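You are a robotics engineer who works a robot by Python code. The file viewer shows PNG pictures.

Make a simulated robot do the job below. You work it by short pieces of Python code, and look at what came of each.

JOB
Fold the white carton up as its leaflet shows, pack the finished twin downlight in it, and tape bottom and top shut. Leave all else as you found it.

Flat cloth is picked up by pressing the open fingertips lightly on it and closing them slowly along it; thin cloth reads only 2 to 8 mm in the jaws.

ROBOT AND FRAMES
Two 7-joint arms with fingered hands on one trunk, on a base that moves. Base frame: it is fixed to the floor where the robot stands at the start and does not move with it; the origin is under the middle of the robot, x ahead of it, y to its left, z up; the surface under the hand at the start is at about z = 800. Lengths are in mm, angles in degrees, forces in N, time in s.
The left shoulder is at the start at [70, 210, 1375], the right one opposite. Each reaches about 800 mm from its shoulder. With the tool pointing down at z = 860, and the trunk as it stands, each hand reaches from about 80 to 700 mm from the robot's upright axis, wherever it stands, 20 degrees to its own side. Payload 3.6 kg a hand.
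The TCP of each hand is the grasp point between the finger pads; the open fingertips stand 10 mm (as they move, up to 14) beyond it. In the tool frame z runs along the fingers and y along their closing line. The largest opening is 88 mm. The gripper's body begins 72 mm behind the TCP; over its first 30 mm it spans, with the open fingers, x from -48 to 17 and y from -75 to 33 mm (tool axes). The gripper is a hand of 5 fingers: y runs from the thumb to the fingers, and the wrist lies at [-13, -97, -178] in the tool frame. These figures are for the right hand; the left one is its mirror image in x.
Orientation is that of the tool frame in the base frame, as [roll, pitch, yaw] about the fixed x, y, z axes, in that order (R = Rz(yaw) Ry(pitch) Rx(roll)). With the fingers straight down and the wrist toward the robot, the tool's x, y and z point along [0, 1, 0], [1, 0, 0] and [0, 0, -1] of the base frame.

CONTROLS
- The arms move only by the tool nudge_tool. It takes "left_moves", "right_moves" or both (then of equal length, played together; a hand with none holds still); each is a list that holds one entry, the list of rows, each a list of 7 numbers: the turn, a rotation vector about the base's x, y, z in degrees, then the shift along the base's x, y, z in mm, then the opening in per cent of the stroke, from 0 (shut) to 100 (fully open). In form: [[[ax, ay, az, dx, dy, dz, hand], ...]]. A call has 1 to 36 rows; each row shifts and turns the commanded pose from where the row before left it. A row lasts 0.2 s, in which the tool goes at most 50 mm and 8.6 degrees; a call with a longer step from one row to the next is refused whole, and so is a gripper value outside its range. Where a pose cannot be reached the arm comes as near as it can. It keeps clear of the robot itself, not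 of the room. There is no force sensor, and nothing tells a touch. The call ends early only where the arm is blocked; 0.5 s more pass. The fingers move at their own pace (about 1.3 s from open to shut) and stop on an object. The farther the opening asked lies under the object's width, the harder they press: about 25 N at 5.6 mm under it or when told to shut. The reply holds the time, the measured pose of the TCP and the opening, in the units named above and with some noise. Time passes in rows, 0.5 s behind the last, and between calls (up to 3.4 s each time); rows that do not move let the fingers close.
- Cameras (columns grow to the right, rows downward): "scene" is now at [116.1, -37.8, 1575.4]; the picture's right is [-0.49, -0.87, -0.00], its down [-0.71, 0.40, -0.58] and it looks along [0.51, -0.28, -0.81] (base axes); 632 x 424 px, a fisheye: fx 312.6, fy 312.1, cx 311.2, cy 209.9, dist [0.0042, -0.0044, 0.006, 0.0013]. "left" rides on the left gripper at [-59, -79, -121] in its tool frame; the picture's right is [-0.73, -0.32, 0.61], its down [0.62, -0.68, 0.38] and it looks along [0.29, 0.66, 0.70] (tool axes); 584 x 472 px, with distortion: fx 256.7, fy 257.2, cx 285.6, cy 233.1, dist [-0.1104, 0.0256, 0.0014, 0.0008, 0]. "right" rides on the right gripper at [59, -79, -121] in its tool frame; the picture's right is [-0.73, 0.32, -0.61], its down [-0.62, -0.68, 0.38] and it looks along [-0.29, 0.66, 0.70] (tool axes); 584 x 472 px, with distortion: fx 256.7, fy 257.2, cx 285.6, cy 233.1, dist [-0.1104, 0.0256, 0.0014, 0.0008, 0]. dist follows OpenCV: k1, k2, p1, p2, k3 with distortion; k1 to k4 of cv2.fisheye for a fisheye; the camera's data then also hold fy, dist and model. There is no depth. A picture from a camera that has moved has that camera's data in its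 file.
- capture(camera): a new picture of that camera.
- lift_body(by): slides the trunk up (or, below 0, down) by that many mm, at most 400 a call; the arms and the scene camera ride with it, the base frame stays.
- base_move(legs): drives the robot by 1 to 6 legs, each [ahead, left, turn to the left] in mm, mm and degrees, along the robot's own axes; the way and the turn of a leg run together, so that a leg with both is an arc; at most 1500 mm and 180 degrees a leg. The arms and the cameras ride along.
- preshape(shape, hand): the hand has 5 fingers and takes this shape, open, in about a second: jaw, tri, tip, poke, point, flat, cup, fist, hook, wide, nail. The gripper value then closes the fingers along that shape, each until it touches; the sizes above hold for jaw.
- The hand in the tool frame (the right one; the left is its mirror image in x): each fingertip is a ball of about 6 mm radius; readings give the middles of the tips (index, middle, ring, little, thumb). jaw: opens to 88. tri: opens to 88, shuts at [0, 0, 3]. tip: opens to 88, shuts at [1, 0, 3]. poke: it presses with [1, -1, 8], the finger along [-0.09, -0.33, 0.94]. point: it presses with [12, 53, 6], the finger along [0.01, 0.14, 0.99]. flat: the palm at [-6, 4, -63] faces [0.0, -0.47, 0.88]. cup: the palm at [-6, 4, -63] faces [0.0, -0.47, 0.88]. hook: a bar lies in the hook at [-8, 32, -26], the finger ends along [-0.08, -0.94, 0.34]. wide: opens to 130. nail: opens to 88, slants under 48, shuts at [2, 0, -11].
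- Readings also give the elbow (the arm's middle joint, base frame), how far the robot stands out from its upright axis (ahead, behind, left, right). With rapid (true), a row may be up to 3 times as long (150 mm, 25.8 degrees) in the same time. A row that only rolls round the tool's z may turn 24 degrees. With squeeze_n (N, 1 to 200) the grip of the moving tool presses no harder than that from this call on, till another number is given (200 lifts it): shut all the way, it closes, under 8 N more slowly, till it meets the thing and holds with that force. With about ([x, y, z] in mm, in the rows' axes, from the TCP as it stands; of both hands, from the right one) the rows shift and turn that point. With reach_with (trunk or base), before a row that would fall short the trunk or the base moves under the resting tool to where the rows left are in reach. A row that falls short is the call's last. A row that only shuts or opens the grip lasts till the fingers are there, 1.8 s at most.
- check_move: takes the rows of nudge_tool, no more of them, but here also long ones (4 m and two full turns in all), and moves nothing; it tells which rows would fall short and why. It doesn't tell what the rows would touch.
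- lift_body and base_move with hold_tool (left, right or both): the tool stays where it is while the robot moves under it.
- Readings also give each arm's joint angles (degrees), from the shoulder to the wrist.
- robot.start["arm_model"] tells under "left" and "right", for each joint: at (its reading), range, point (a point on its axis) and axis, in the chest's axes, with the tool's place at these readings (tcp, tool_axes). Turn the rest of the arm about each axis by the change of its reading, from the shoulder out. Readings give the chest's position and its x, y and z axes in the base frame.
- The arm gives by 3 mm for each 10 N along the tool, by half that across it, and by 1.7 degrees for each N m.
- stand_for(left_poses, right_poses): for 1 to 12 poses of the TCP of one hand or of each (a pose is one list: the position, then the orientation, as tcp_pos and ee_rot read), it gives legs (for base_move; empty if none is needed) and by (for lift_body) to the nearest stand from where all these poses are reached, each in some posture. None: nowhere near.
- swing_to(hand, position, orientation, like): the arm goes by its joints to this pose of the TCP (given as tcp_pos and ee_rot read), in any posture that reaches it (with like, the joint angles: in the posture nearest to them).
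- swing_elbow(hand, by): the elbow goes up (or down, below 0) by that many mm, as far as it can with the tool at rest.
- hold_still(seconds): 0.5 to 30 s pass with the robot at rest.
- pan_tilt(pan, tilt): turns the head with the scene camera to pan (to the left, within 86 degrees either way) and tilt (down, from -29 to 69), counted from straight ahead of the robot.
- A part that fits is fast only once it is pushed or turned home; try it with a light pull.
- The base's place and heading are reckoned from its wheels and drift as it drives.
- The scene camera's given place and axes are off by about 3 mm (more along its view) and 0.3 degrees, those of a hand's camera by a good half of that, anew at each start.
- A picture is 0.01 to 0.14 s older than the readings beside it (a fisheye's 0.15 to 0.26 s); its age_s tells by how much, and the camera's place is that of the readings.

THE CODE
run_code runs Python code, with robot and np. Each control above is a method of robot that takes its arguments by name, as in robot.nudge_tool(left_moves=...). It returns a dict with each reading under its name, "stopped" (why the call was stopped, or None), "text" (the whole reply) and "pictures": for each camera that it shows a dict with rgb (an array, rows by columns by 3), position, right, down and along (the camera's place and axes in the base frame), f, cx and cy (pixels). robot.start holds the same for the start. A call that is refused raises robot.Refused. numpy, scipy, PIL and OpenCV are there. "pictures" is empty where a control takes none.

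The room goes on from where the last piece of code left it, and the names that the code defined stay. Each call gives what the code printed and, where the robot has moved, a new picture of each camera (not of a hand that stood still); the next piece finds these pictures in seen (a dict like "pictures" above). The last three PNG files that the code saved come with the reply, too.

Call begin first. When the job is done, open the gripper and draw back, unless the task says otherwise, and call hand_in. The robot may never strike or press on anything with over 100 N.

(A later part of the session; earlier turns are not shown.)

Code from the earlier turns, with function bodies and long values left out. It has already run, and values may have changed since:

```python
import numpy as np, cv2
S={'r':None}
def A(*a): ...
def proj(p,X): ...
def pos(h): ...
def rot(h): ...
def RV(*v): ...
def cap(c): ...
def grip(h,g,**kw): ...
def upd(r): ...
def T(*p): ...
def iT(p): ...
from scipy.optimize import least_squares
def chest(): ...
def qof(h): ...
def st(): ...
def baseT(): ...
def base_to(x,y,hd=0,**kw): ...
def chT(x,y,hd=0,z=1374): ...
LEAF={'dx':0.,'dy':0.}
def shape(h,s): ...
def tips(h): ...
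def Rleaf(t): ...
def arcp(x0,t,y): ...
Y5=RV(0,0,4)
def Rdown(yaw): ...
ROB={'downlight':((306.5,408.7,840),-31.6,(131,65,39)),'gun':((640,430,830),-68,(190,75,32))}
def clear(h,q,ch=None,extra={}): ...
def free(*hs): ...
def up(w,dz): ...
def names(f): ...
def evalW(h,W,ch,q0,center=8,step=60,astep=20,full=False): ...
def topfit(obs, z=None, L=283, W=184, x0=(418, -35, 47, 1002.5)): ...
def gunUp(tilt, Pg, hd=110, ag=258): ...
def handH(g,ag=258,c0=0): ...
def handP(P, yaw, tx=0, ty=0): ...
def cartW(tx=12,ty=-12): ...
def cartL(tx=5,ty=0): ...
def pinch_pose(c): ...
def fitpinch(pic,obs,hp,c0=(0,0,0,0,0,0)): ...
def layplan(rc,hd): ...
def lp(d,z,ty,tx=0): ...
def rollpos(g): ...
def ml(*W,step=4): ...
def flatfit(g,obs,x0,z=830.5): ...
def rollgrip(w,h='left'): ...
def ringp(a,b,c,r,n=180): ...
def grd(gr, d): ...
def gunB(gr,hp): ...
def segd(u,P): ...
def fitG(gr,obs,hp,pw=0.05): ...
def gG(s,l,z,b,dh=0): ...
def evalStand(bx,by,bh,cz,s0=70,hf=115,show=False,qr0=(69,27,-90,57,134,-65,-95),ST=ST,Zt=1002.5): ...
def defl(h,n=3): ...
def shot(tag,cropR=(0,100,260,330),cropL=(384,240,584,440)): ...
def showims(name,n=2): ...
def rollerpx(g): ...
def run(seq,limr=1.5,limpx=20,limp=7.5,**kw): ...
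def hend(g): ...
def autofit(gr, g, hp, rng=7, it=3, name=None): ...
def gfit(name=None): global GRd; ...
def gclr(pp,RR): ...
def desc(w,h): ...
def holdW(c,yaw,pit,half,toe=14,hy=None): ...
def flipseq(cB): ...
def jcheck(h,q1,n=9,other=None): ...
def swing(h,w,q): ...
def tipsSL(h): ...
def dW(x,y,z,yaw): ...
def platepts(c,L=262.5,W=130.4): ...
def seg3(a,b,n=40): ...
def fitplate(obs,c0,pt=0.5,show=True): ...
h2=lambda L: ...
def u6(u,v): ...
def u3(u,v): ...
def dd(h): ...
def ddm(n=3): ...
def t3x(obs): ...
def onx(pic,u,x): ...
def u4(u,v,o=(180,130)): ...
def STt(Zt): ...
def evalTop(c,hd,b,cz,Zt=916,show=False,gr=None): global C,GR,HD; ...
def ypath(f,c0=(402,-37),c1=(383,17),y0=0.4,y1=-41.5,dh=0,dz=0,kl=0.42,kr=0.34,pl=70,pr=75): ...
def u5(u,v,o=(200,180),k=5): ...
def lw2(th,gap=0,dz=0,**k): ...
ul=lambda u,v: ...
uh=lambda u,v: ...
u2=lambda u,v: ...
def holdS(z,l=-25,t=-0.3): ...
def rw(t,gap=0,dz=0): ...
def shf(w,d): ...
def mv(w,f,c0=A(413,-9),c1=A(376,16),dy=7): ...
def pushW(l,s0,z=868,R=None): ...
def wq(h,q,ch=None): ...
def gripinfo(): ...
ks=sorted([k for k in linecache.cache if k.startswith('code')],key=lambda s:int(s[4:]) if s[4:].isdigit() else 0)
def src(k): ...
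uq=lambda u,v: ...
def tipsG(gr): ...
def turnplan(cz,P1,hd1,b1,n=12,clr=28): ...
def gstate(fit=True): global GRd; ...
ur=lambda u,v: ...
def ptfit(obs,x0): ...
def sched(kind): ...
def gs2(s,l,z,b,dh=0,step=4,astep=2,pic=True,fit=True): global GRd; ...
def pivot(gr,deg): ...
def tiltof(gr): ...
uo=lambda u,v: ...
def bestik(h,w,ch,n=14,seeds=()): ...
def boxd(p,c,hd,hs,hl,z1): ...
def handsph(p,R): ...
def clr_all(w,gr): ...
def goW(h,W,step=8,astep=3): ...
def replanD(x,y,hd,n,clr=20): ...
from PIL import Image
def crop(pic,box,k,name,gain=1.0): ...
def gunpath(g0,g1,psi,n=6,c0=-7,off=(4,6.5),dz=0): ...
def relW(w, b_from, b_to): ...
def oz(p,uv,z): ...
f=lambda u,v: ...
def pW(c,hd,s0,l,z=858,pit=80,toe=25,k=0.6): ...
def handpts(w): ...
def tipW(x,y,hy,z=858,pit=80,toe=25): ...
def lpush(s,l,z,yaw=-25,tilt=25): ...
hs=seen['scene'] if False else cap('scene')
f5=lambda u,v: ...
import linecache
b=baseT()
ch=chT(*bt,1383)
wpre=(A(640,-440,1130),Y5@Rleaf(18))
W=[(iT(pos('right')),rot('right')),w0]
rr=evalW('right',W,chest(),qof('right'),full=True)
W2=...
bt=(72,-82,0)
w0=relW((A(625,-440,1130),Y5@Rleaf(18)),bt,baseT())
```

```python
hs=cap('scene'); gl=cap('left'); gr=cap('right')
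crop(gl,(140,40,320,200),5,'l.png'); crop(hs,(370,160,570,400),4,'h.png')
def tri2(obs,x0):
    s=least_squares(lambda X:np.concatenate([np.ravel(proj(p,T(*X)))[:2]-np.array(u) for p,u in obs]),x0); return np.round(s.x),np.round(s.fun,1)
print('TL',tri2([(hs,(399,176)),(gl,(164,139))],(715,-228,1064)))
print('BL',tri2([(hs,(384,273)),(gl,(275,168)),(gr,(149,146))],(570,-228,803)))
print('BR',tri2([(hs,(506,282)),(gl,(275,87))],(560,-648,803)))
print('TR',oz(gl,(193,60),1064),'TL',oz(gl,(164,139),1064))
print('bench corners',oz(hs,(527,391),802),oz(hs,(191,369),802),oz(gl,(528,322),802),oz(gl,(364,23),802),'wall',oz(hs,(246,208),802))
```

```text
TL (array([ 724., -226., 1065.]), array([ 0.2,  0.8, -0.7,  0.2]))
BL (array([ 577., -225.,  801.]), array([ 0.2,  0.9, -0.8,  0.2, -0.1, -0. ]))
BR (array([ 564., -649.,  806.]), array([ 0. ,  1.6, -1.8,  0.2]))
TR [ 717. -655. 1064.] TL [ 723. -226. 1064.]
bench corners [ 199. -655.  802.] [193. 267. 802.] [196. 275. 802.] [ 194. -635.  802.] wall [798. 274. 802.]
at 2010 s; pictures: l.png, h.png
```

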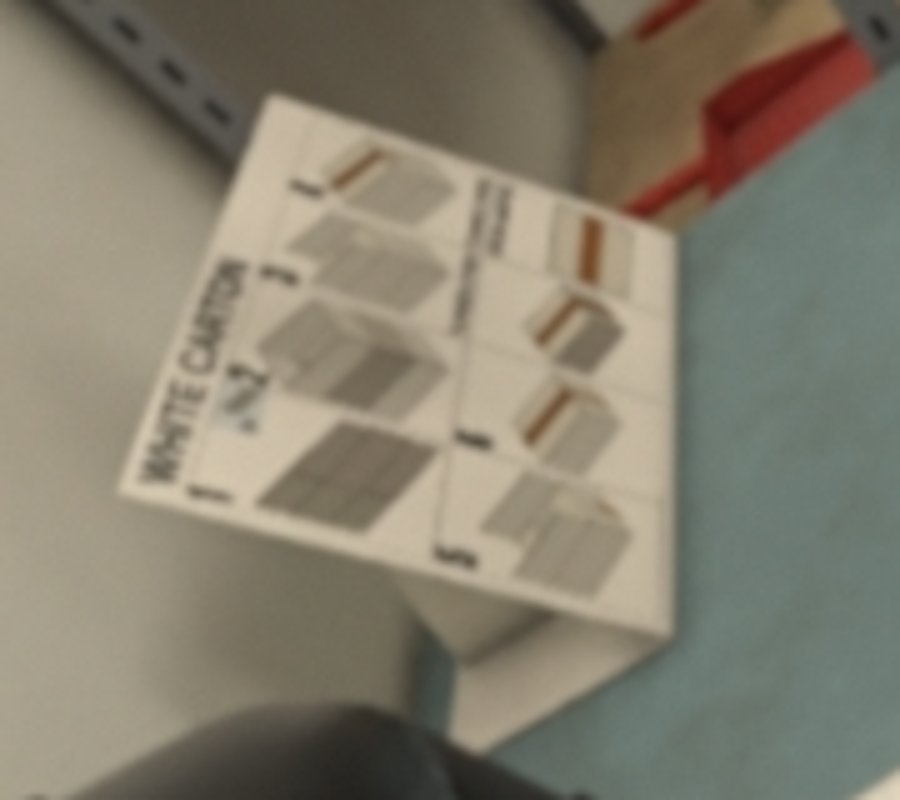

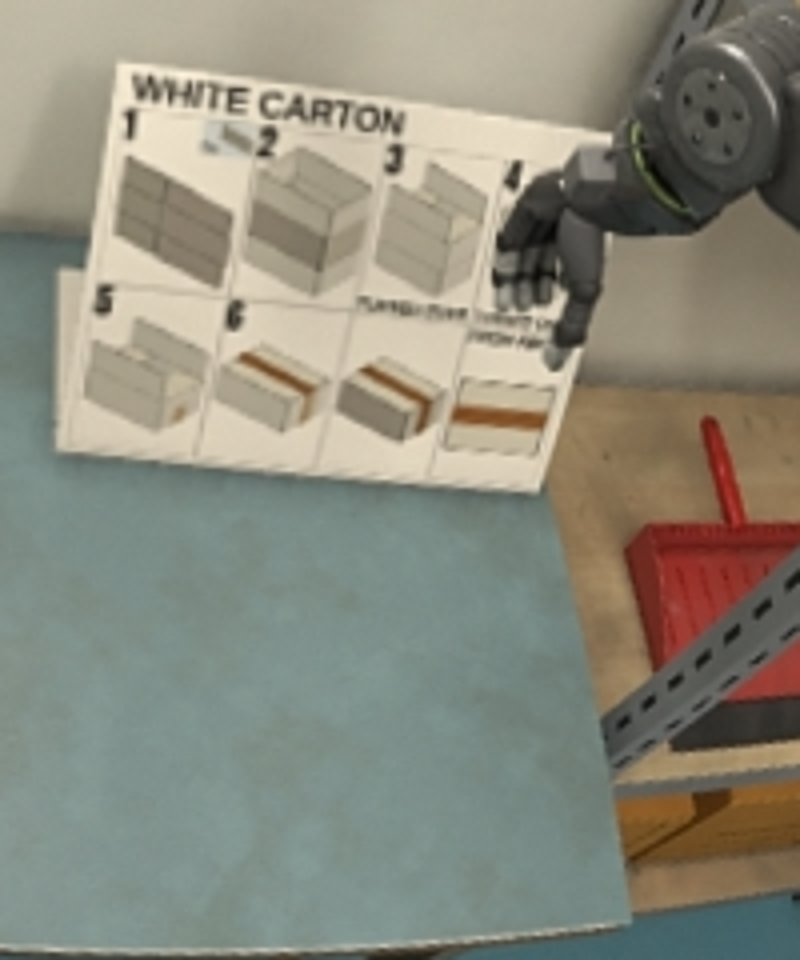

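```python
base_to(74,-82,0); free(); st()
goW('right',[(A(690,-439,1112),Y5@Rleaf(21)),(A(722,-439,1090),Y5@Rleaf(22))],step=12); st()
gr=cap('right'); gl=cap('left')
print('TL',oz(gl,(0,0),1064) if False else '')
for X in((718,-400,1064),(718,-437,1064),(721,-330,1064),(724,-226,1064)): print(np.round(np.ravel(proj(gr,T(*X)))[:2]),np.round(np.ravel(proj(gl,T(*X)))[:2]))
print(tips('right'))
```

```text
left T [ 508.2  260.9 1096.4] z [-0. -0. -1.] y [ 0.35 -0.94  0.  ] open 87.3 jaw q [ 104   80 -126  101  -54   48  110] elbT [ 222.  422. 1387.]
right T [ 629.7 -438.2 1128.9] z [-0.32 -0.02 -0.95] y [ 0.95  0.07 -0.32] open 44.0 jaw q [  94   61 -105   86   85  -61   24] elbT [ 320. -549. 1388.]
baseT [ 73.08 -82.52] hd 0.0 chest z 1385.2 t 2011.7
left T [ 506.3  262.  1096.3] z [-0. -0. -1.] y [ 0.35 -0.94  0.  ] open 87.3 jaw q [ 104   81 -126  102  -55   48  110] elbT [ 218.  423. 1387.]
right T [ 721.8 -439.7 1091.6] z [-0.37 -0.02 -0.93] y [ 0.93  0.07 -0.37] open 44.0 jaw q [ 84  36 -99  42  96 -62   1] elbT [ 408. -452. 1351.]
baseT [ 73.08 -82.52] hd 0.0 chest z 1385.5 t 2014.2
TL 
[214. 245.] [218.  59.]
[254. 281.] [220.  53.]
[132. 164.] [214.  73.]
[-16.  21.] [208.  96.]
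[[ 746.36 -432.79 1078.44]
 [ 747.63 -447.53 1078.31]
 [ 750.46 -460.37 1080.32]
 [ 756.06 -473.42 1089.73]
 [ 694.55 -441.58 1100.86]]
at 2014 s; pictures: scene, right, left
```

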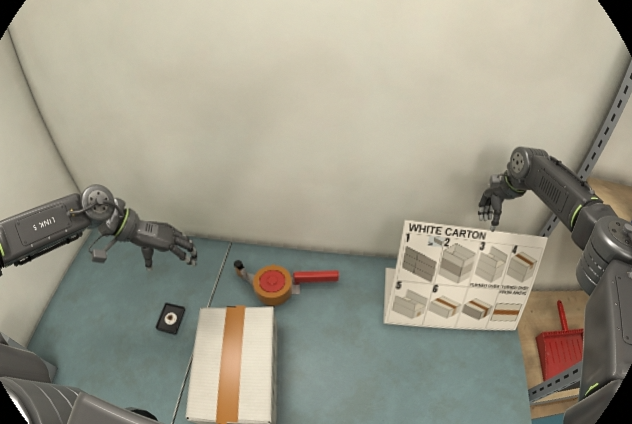

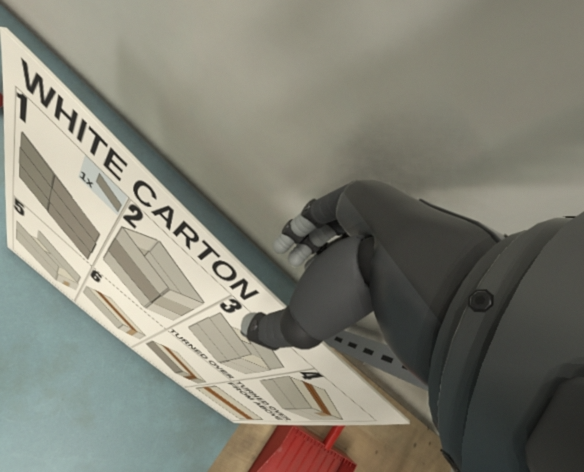

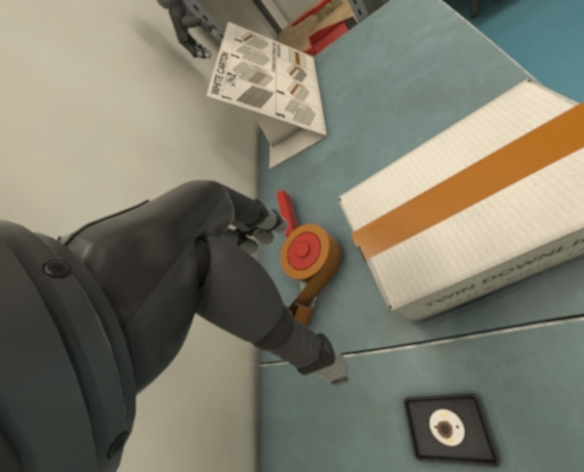

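```python
a=oz(gr,(2,28),1064); b_=oz(gr,(410,424),1064); print(a,b_,(a+b_)/2)
m=(a+b_)/2
if abs(m[0]-716)<8 and abs(m[1]+438)<10:
    xl=m[0]-10.5; yl=-438
    goW('right',[(A(xl,yl,1048),Y5@Rleaf(24))],step=7)
    grip('right',15); grip('right',0,squeeze_n=15); st(); print(tips('right'),S['r']['right_opening'])
```

```text
[ 728. -231. 1064.] [ 709. -648. 1064.] [ 718.5 -439.5 1064. ]
left T [ 506.2  261.7 1096.5] z [-0. -0. -1.] y [ 0.35 -0.94  0.  ] open 87.3 jaw q [ 104   81 -126  102  -55   48  110] elbT [ 218.  423. 1387.]
right T [ 706.8 -437.3 1048.7] z [-0.41 -0.03 -0.91] y [ 0.91  0.06 -0.41] open 0.0 jaw q [ 79  35 -98  40  95 -61   1] elbT [ 408. -448. 1329.]
baseT [ 73.08 -82.52] hd 0.0 chest z 1385.5 t 2019.4
[[ 709.7  -432.17 1042.97]
 [ 709.02 -446.15 1044.  ]
 [ 711.35 -459.63 1047.39]
 [ 715.3  -472.31 1057.16]
 [ 702.13 -436.39 1048.7 ]] 0.0
at 2019 s; pictures: scene, right
```

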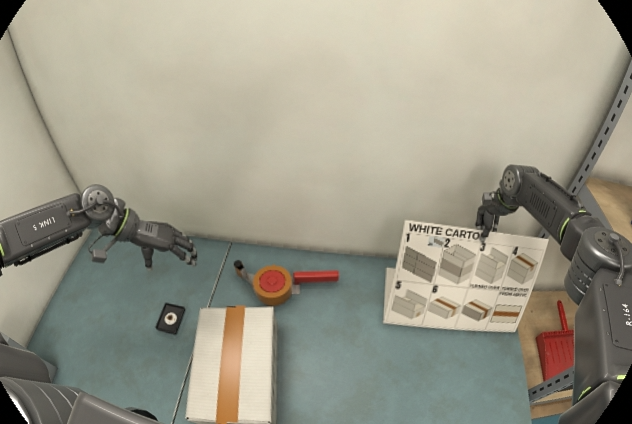

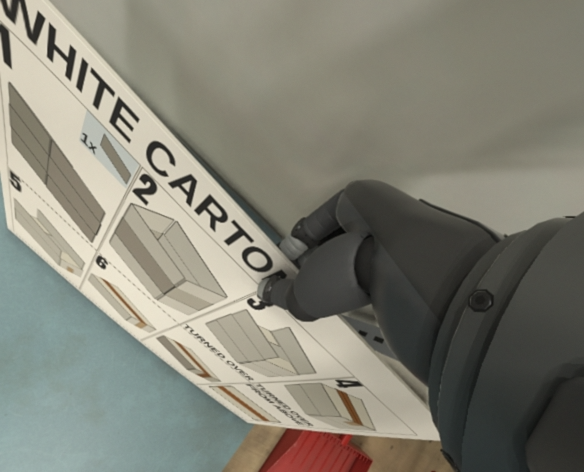

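```python
x0=565
goW('right',[(A(*arcp(x0,27,-438)),Y5@Rleaf(22))],step=4,astep=1)
grip('right',0,squeeze_n=200)
goW('right',[(A(*arcp(x0,t,-438)),Y5@Rleaf(min(t-2,22))) for t in (23,19,15,12)],step=7,astep=2); a=cap('left')
p=A(*arcp(x0,12,-438))
goW('right',[(p+A(0,0,25),Y5@Rleaf(10))],step=6); upd(robot.hold_still(seconds=1)); b=cap('left'); st()
Image.fromarray(np.hstack([np.array(Image.fromarray(x['rgb']).crop((170,0,400,190)).resize((690,570),Image.BICUBIC)) for x in (a,b)])).save('a.png')
```

```text
left T [ 507.4  260.9 1097.1] z [-0. -0. -1.] y [ 0.35 -0.94  0.  ] open 87.3 jaw q [ 104   80 -126  102  -54   48  110] elbT [ 220.  424. 1388.]
right T [ 624.9 -439.2 1102.3] z [-0.18 -0.01 -0.98] y [ 0.98  0.07 -0.18] open 0.0 jaw q [  91   65 -107   94   75  -50   31] elbT [ 299. -564. 1378.]
baseT [ 73.08 -82.52] hd 0.0 chest z 1385.3 t 2027.3
at 2027 s; pictures: scene, right, a.png
```

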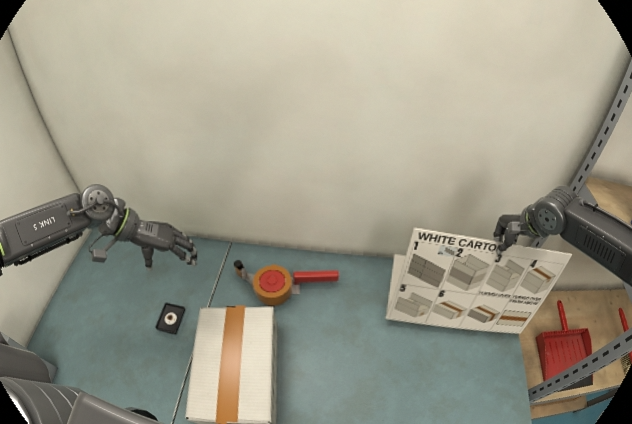

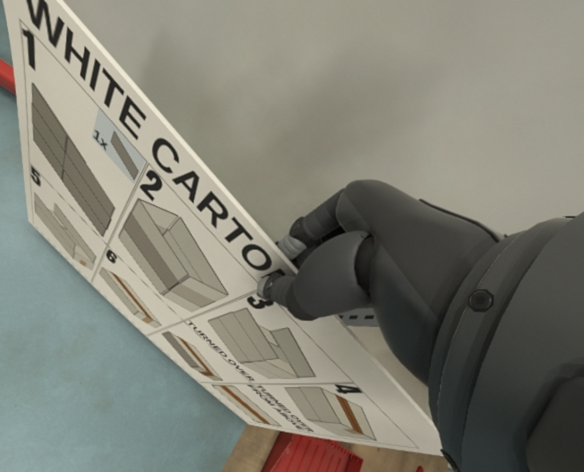

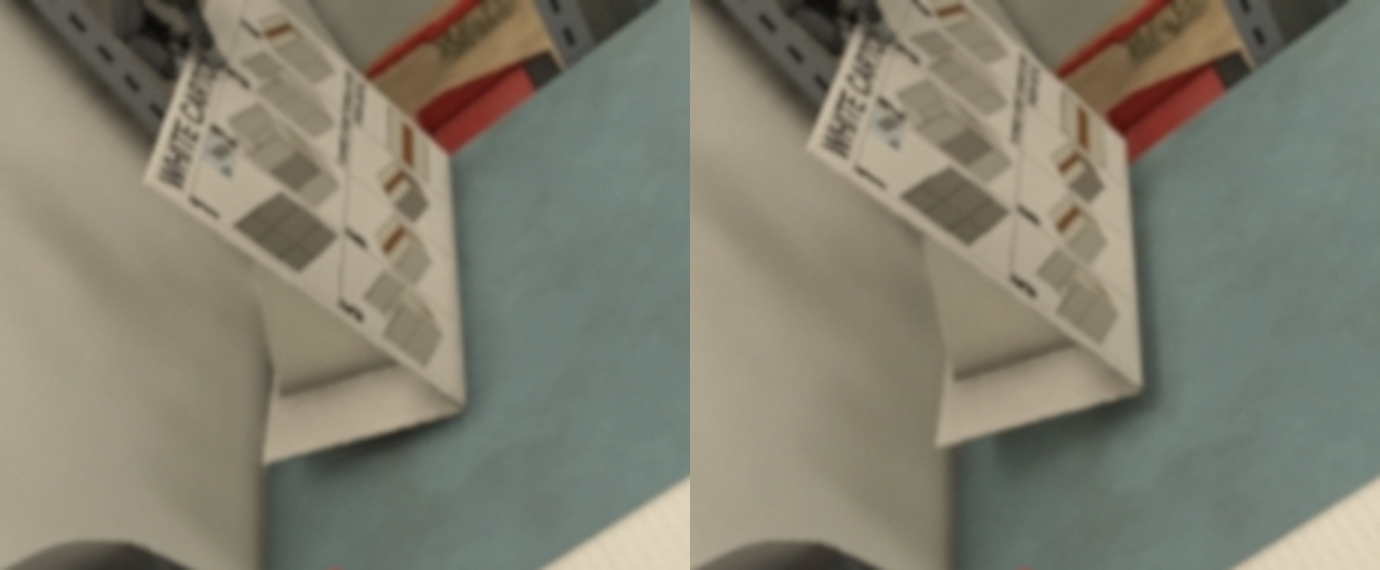

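```python
LEAF['dx']=2000
goW('right',[(A(600,-390,1104),Y5@Rleaf(10))],step=10)
upd(robot.base_move(legs=[[-190,0,0]])); free(); st()
Y6=RV(0,0,5.5)
wt=(A(*arcp(241,12,-272))+A(0,0,25),Y6@Rleaf(10))
W=[(iT(pos('right')),rot('right')),wt,up(wt,-25),(A(*arcp(241,30,-272)),Y6@Rleaf(22))]
rr=evalW('right',W,chest(),qof('right'),full=True)
for r in rr: print(np.round(r[0]).astype(int),round(r[1],1),round(r[2]),round(r[3]))
if max(r[1] for r in rr)<1:
    goW('right',[wt],step=12,astep=1); upd(robot.pan_tilt(pan=-8,tilt=50)); st()
```

```text
left T [ 318.   261.4 1095.9] z [-0. -0. -1.] y [ 0.35 -0.94  0.  ] open 87.3 jaw q [ 104   80 -126  101  -54   48  110] elbT [  27.  425. 1388.]
right T [ 409.7 -390.6 1105.2] z [-0.17 -0.01 -0.99] y [ 0.98  0.06 -0.17] open 0.0 jaw q [  90   65 -106  104   66  -54   45] elbT [ 107. -562. 1378.]
baseT [-113.9   -85.45] hd 0.0 chest z 1385.6 t 2031.2
[ 78  66 -91 104  64 -58  42] 0.0 23 288
[ 76  67 -90 115  58 -62  52] 0.0 19 261
[ 76  66 -92 124  53 -66  61] 0.0 15 226
[ 78  62 -96 132  48 -71  72] 0.0 10 182
[ 75  62 -98 130  44 -69  73] 0.0 12 182
[ 77  55 -99 116  55 -66  65] 0.0 15 228
[  79   47 -100  100   66  -64   54] 0.0 17 258
left T [ 317.6  262.4 1096.1] z [-0. -0. -1.] y [ 0.35 -0.94  0.  ] open 87.3 jaw q [ 104   81 -126  102  -55   48  110] elbT [  28.  423. 1384.]
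right T [ 300.8 -270.6 1103.7] z [-0.17 -0.02 -0.98] y [ 0.98  0.09 -0.17] open 0.0 jaw q [  88   61 -107  133   49  -68   76] elbT [ 121. -551. 1369.]
baseT [-113.78  -85.52] hd 0.0 chest z 1382.8 t 2035.7
at 2036 s; pictures: scene, right, left
```

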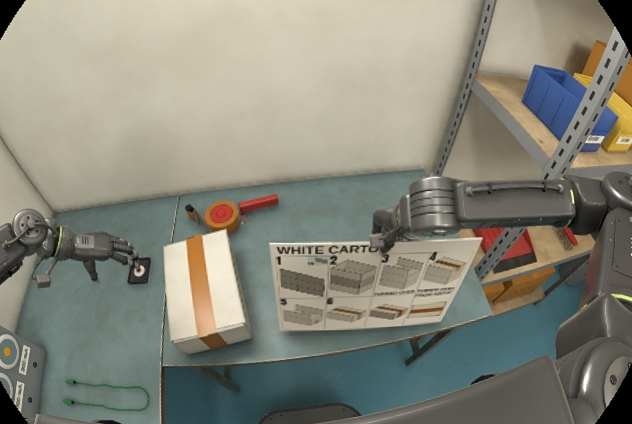

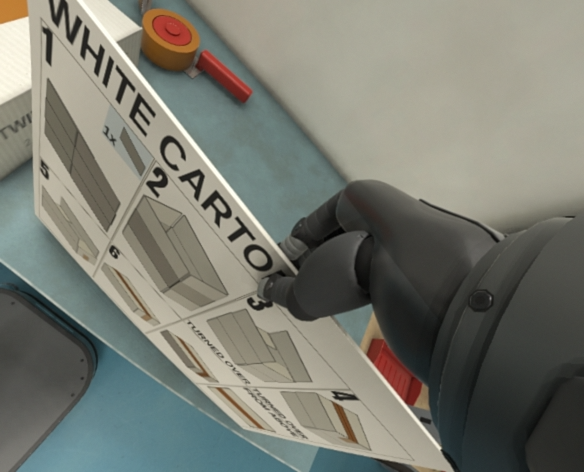

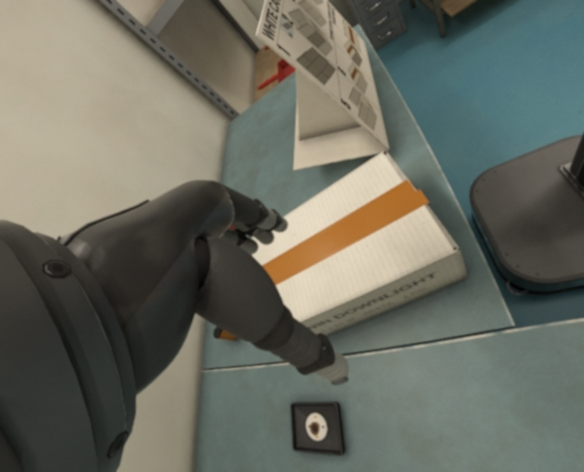

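```python
hs=cap('scene'); gl=cap('left'); gr=cap('right')
crop(hs,(150,220,510,380),3,'h.png')
print('BL',tri2([(hs,(280,330)),(gl,(388,148)),(gr,(34,213))],(245,-60,826)))
print('TL',tri2([(hs,(269,242)),(gl,(256,36))],(305,-60,1120)))
print('BR',oz(hs,(441,322),827),'TR',oz(hs,(482,238),1121))
print('bench corners',oz(hs,(163,365),802),oz(hs,(493,316),802),oz(gl,(514,326),802),'wall seam',oz(hs,(179,196),802))
```

```text
BL (array([261., -53., 839.]), array([ 0.3,  0.6, -0.8,  0.3, -0.3,  0.1]))
TL (array([ 331.,  -64., 1126.]), array([ 0.2,  1.1, -0.8,  0.1]))
BR [ 213. -471.  827.] TR [ 281. -480. 1121.]
bench corners [194. 270. 802.] [ 193. -655.  802.] [194. 277. 802.] wall seam [797. 280. 802.]
at 2036 s; pictures: h.png
```

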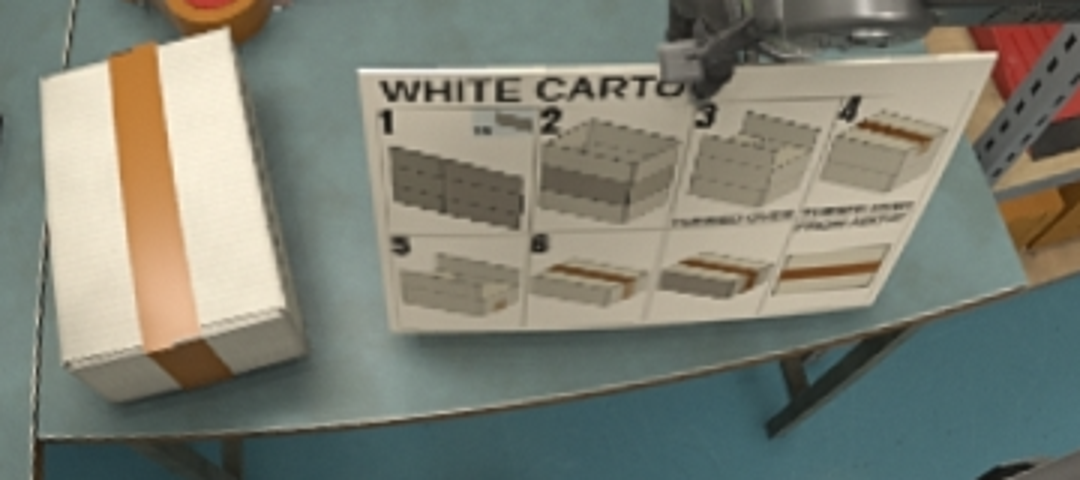

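```python
Y7=RV(0,0,11)
wt=(A(*arcp(242,12,-273))+A(0,0,25),Y7@Rleaf(10))
W=[wt,up(wt,-25)]+[(A(*arcp(241,t,-273)),Y7@Rleaf(min(t-2,22))) for t in (15,19,23,27,30)]
print(evalW('right',W,chest(),qof('right')))
goW('right',[wt],step=5,astep=1); goW('right',[W[1]],step=5)
hs=cap('scene'); gl=cap('left'); st()
```

```text
(np.float64(1.8127844385135083e-05), np.float64(12.739535098269812), np.float64(189.38823998630068))
left T [ 317.7  262.2 1096.1] z [-0. -0. -1.] y [ 0.35 -0.94  0.  ] open 87.3 jaw q [ 104   81 -126  102  -55   48  110] elbT [  28.  423. 1384.]
right T [ 302.4 -272.4 1079.2] z [-0.17 -0.04 -0.99] y [ 0.97  0.19 -0.17] open 0.0 jaw q [  85   62 -108  130   46  -63   70] elbT [ 123. -553. 1356.]
baseT [-113.78  -85.52] hd 0.0 chest z 1382.8 t 2038.5
at 2039 s; pictures: scene, right
```

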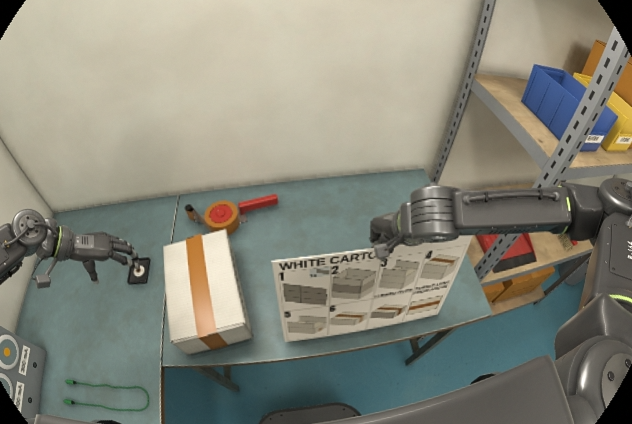

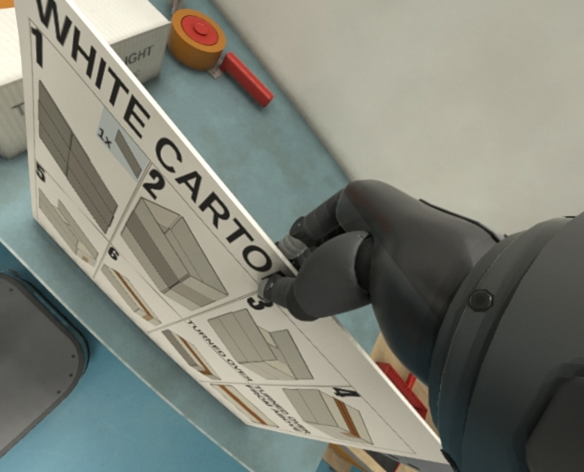

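```python
print('BL',oz(hs,(285,342),804),'BR',oz(hs,(439,315),804))
goW('right',W[2:],step=7,astep=2); a=cap('left')
grip('right',20); grip('right',50); b=cap('left'); st()
Image.fromarray(np.hstack([np.array(Image.fromarray(x['rgb']).crop((200,0,430,190)).resize((690,570),Image.BICUBIC)) for x in (a,b)])).save('a.png')
```

```text
BL [240. -60. 804.] BR [ 240. -483.  804.]
left T [ 317.6  262.6 1096.1] z [-0. -0. -1.] y [ 0.35 -0.94  0.  ] open 87.3 jaw q [ 105   81 -126  102  -55   49  111] elbT [  27.  422. 1385.]
right T [ 381.7 -273.5 1047.4] z [-0.37 -0.07 -0.93] y [ 0.91  0.18 -0.37] open 42.9 jaw q [  85   47 -107  101   70  -59   50] elbT [ 184. -500. 1355.]
baseT [-113.78  -85.52] hd 0.0 chest z 1381.1 t 2044.1
at 2044 s; pictures: scene, right, a.png
```

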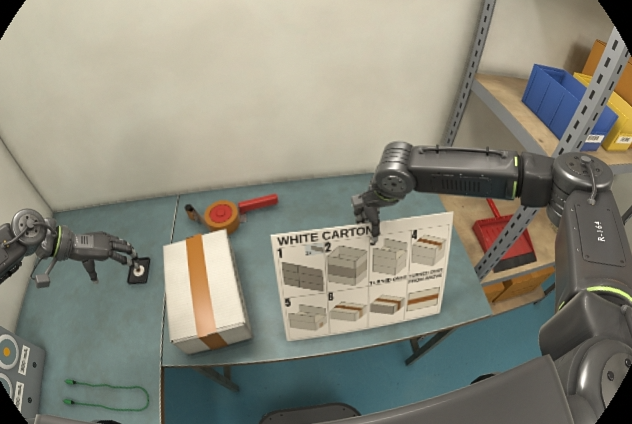

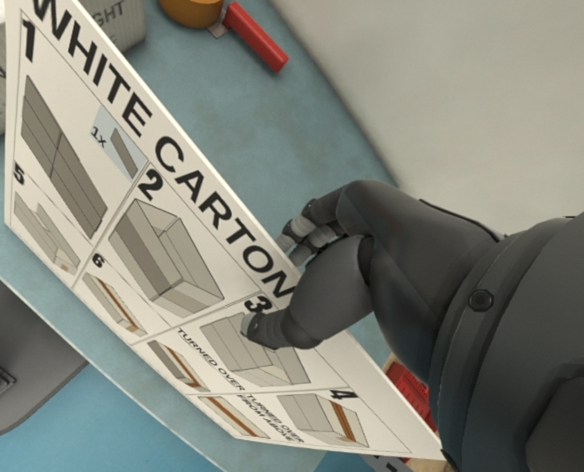

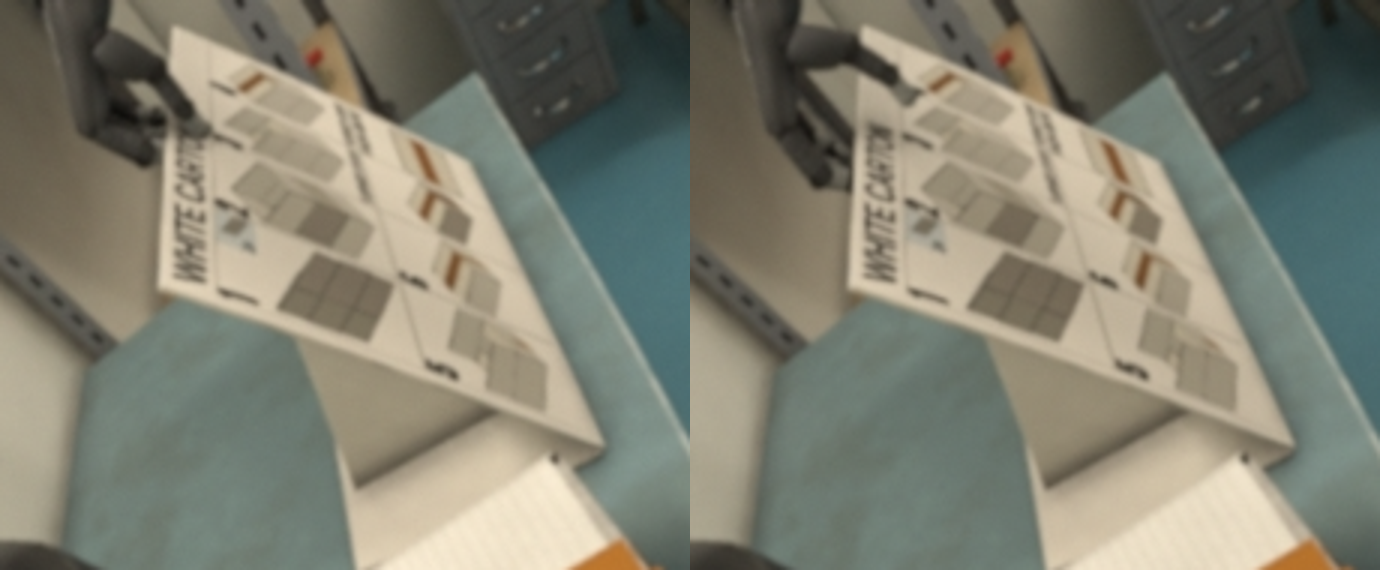

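```python
goW('right',[(A(400,-273,1092),Y7@Rleaf(22)),(A(410,-300,1140),Y7@Rleaf(16))],step=12); grip('right',100); st()
hs=cap('scene'); crop(hs,(110,170,510,380),3,'h.png')
print('BL',oz(hs,(285,342),804),'BR',oz(hs,(439,315),804),'TL',oz(hs,(271,235),1064),'TR',oz(hs,(453,212),1064))
```

```text
left T [ 317.5  262.5 1096.1] z [-0. -0. -1.] y [ 0.35 -0.94  0.  ] open 87.3 jaw q [ 104   80 -126  101  -54   48  110] elbT [  28.  423. 1386.]
right T [ 410.3 -300.1 1139.6] z [-0.27 -0.06 -0.96] y [ 0.94  0.18 -0.28] open 81.4 jaw q [  93   53 -102  103   74  -64   44] elbT [ 159. -521. 1390.]
baseT [-113.78  -85.52] hd 0.0 chest z 1385.6 t 2051.7
BL [241. -60. 804.] BR [ 241. -485.  804.] TL [ 396.  -64. 1064.] TR [ 399. -487. 1064.]
at 2052 s; pictures: scene, right, h.png
```

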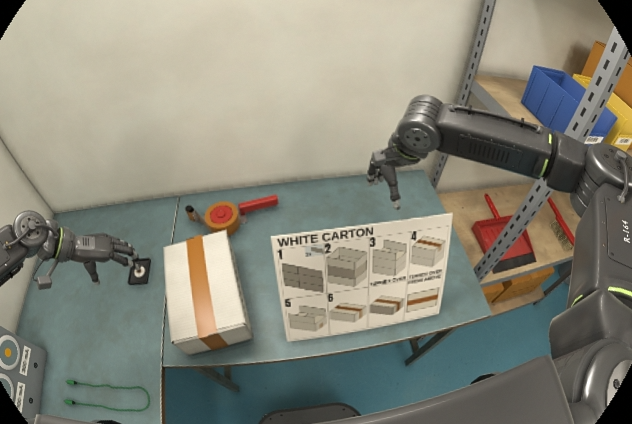

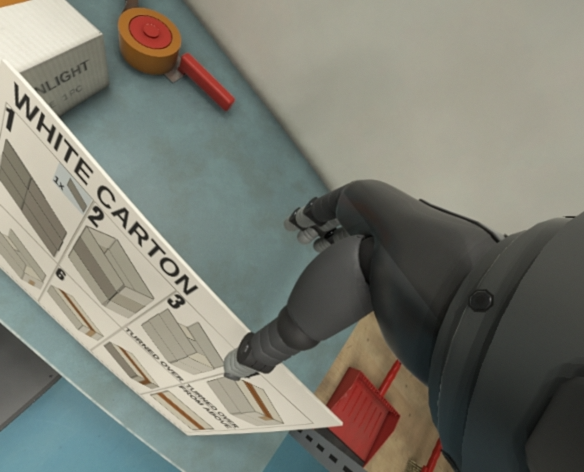

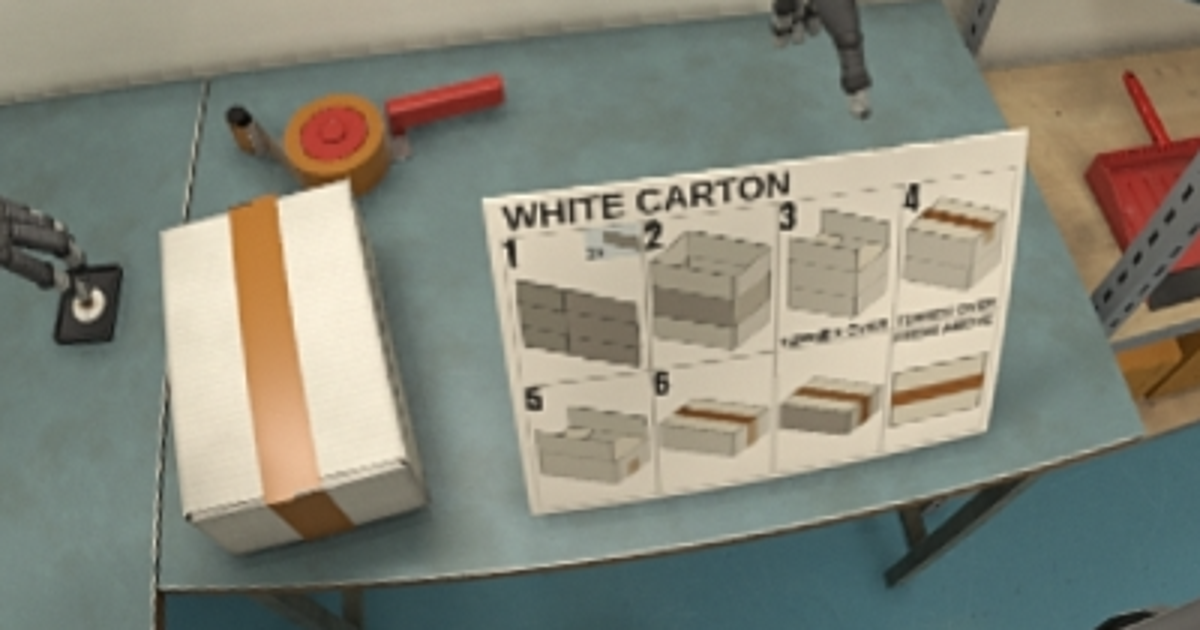

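```python
f=lambda u,v:(110+u/3-.5,170+v/3-.5)
print('roller',oz(hs,f(238,115),855),'handle end',oz(hs,f(502,80),845),'hub',oz(hs,f(334,130),858),'tray',oz(hs,f(88,303),810))
upd(robot.base_move(legs=[[-230,0,0]])); upd(robot.pan_tilt(pan=5,tilt=45)); upd(robot.hold_still(seconds=8)); st()
hs=cap('scene'); crop(hs,(180,160,400,330),5,'h.png'); gl=cap('left'); gr=cap('right')
print(S['r']['left_opening'],S['r']['right_opening'])
```

```text
roller [688. 213. 855.] handle end [706. -80. 845.] hub [649. 101. 858.] tray [492. 380. 810.]
left T [  82.5  263.  1097.2] z [-0. -0. -1.] y [ 0.35 -0.94  0.  ] open 87.3 jaw q [ 104   80 -126  101  -54   48  110] elbT [-203.  426. 1388.]
right T [ 178.6 -299.1 1140. ] z [-0.27 -0.06 -0.96] y [ 0.94  0.18 -0.28] open 81.4 jaw q [  93   53 -102  103   74  -64   44] elbT [ -73. -521. 1390.]
baseT [-351.77  -83.32] hd 0.1 chest z 1384.9 t 2066.8
87.3 81.4
at 2069 s; pictures: scene, right, left, h.png
```

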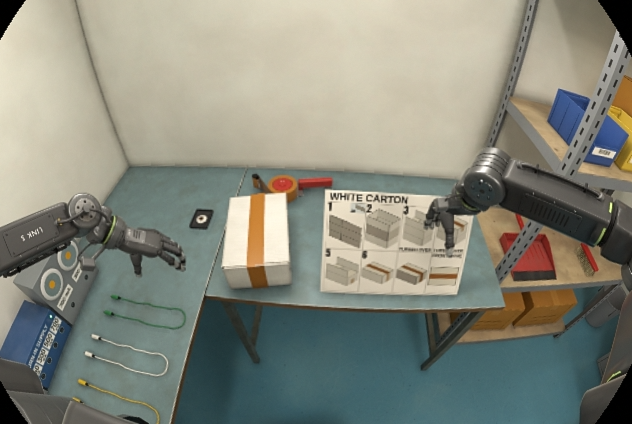

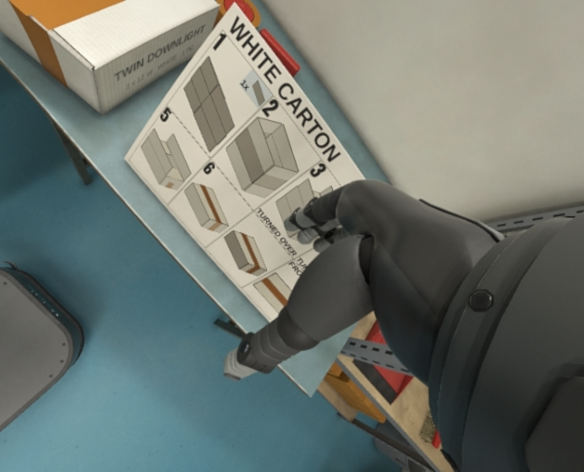

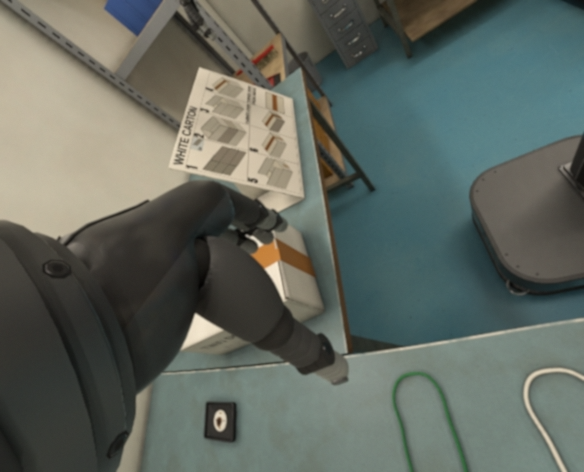

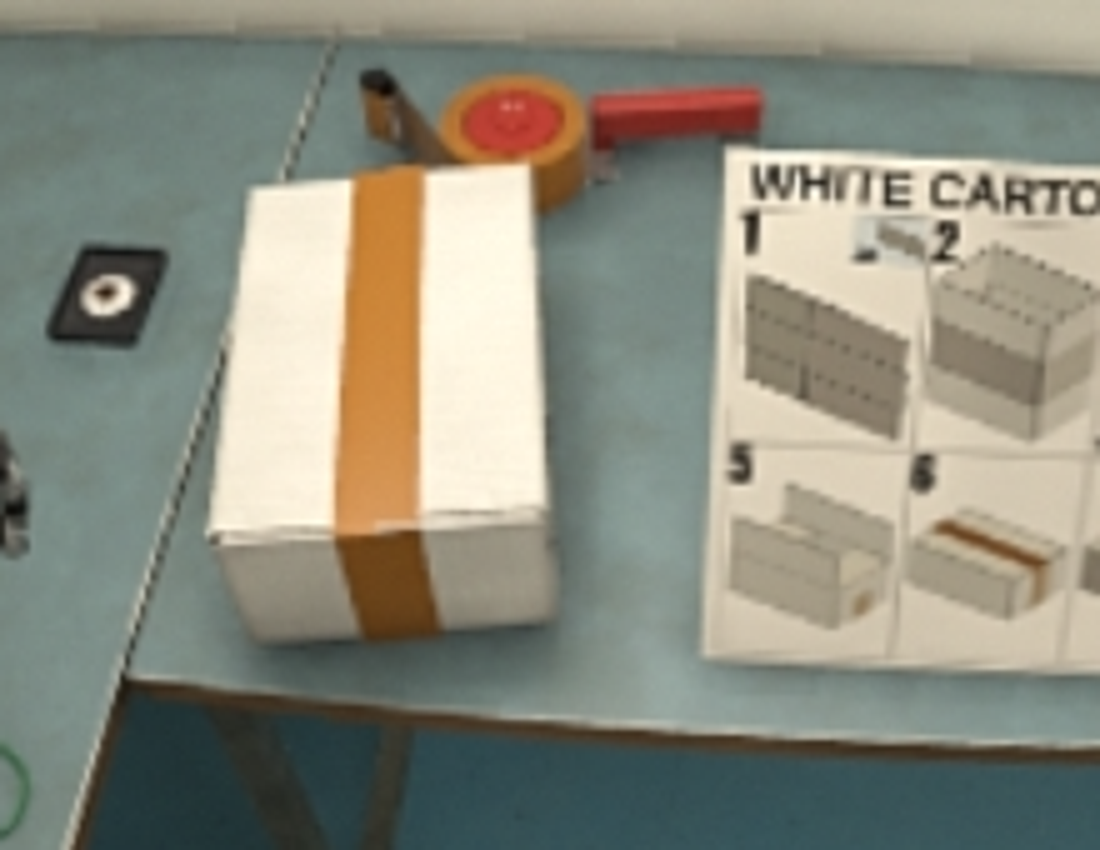

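Request:
hand_in()

```text
Handed in.
```

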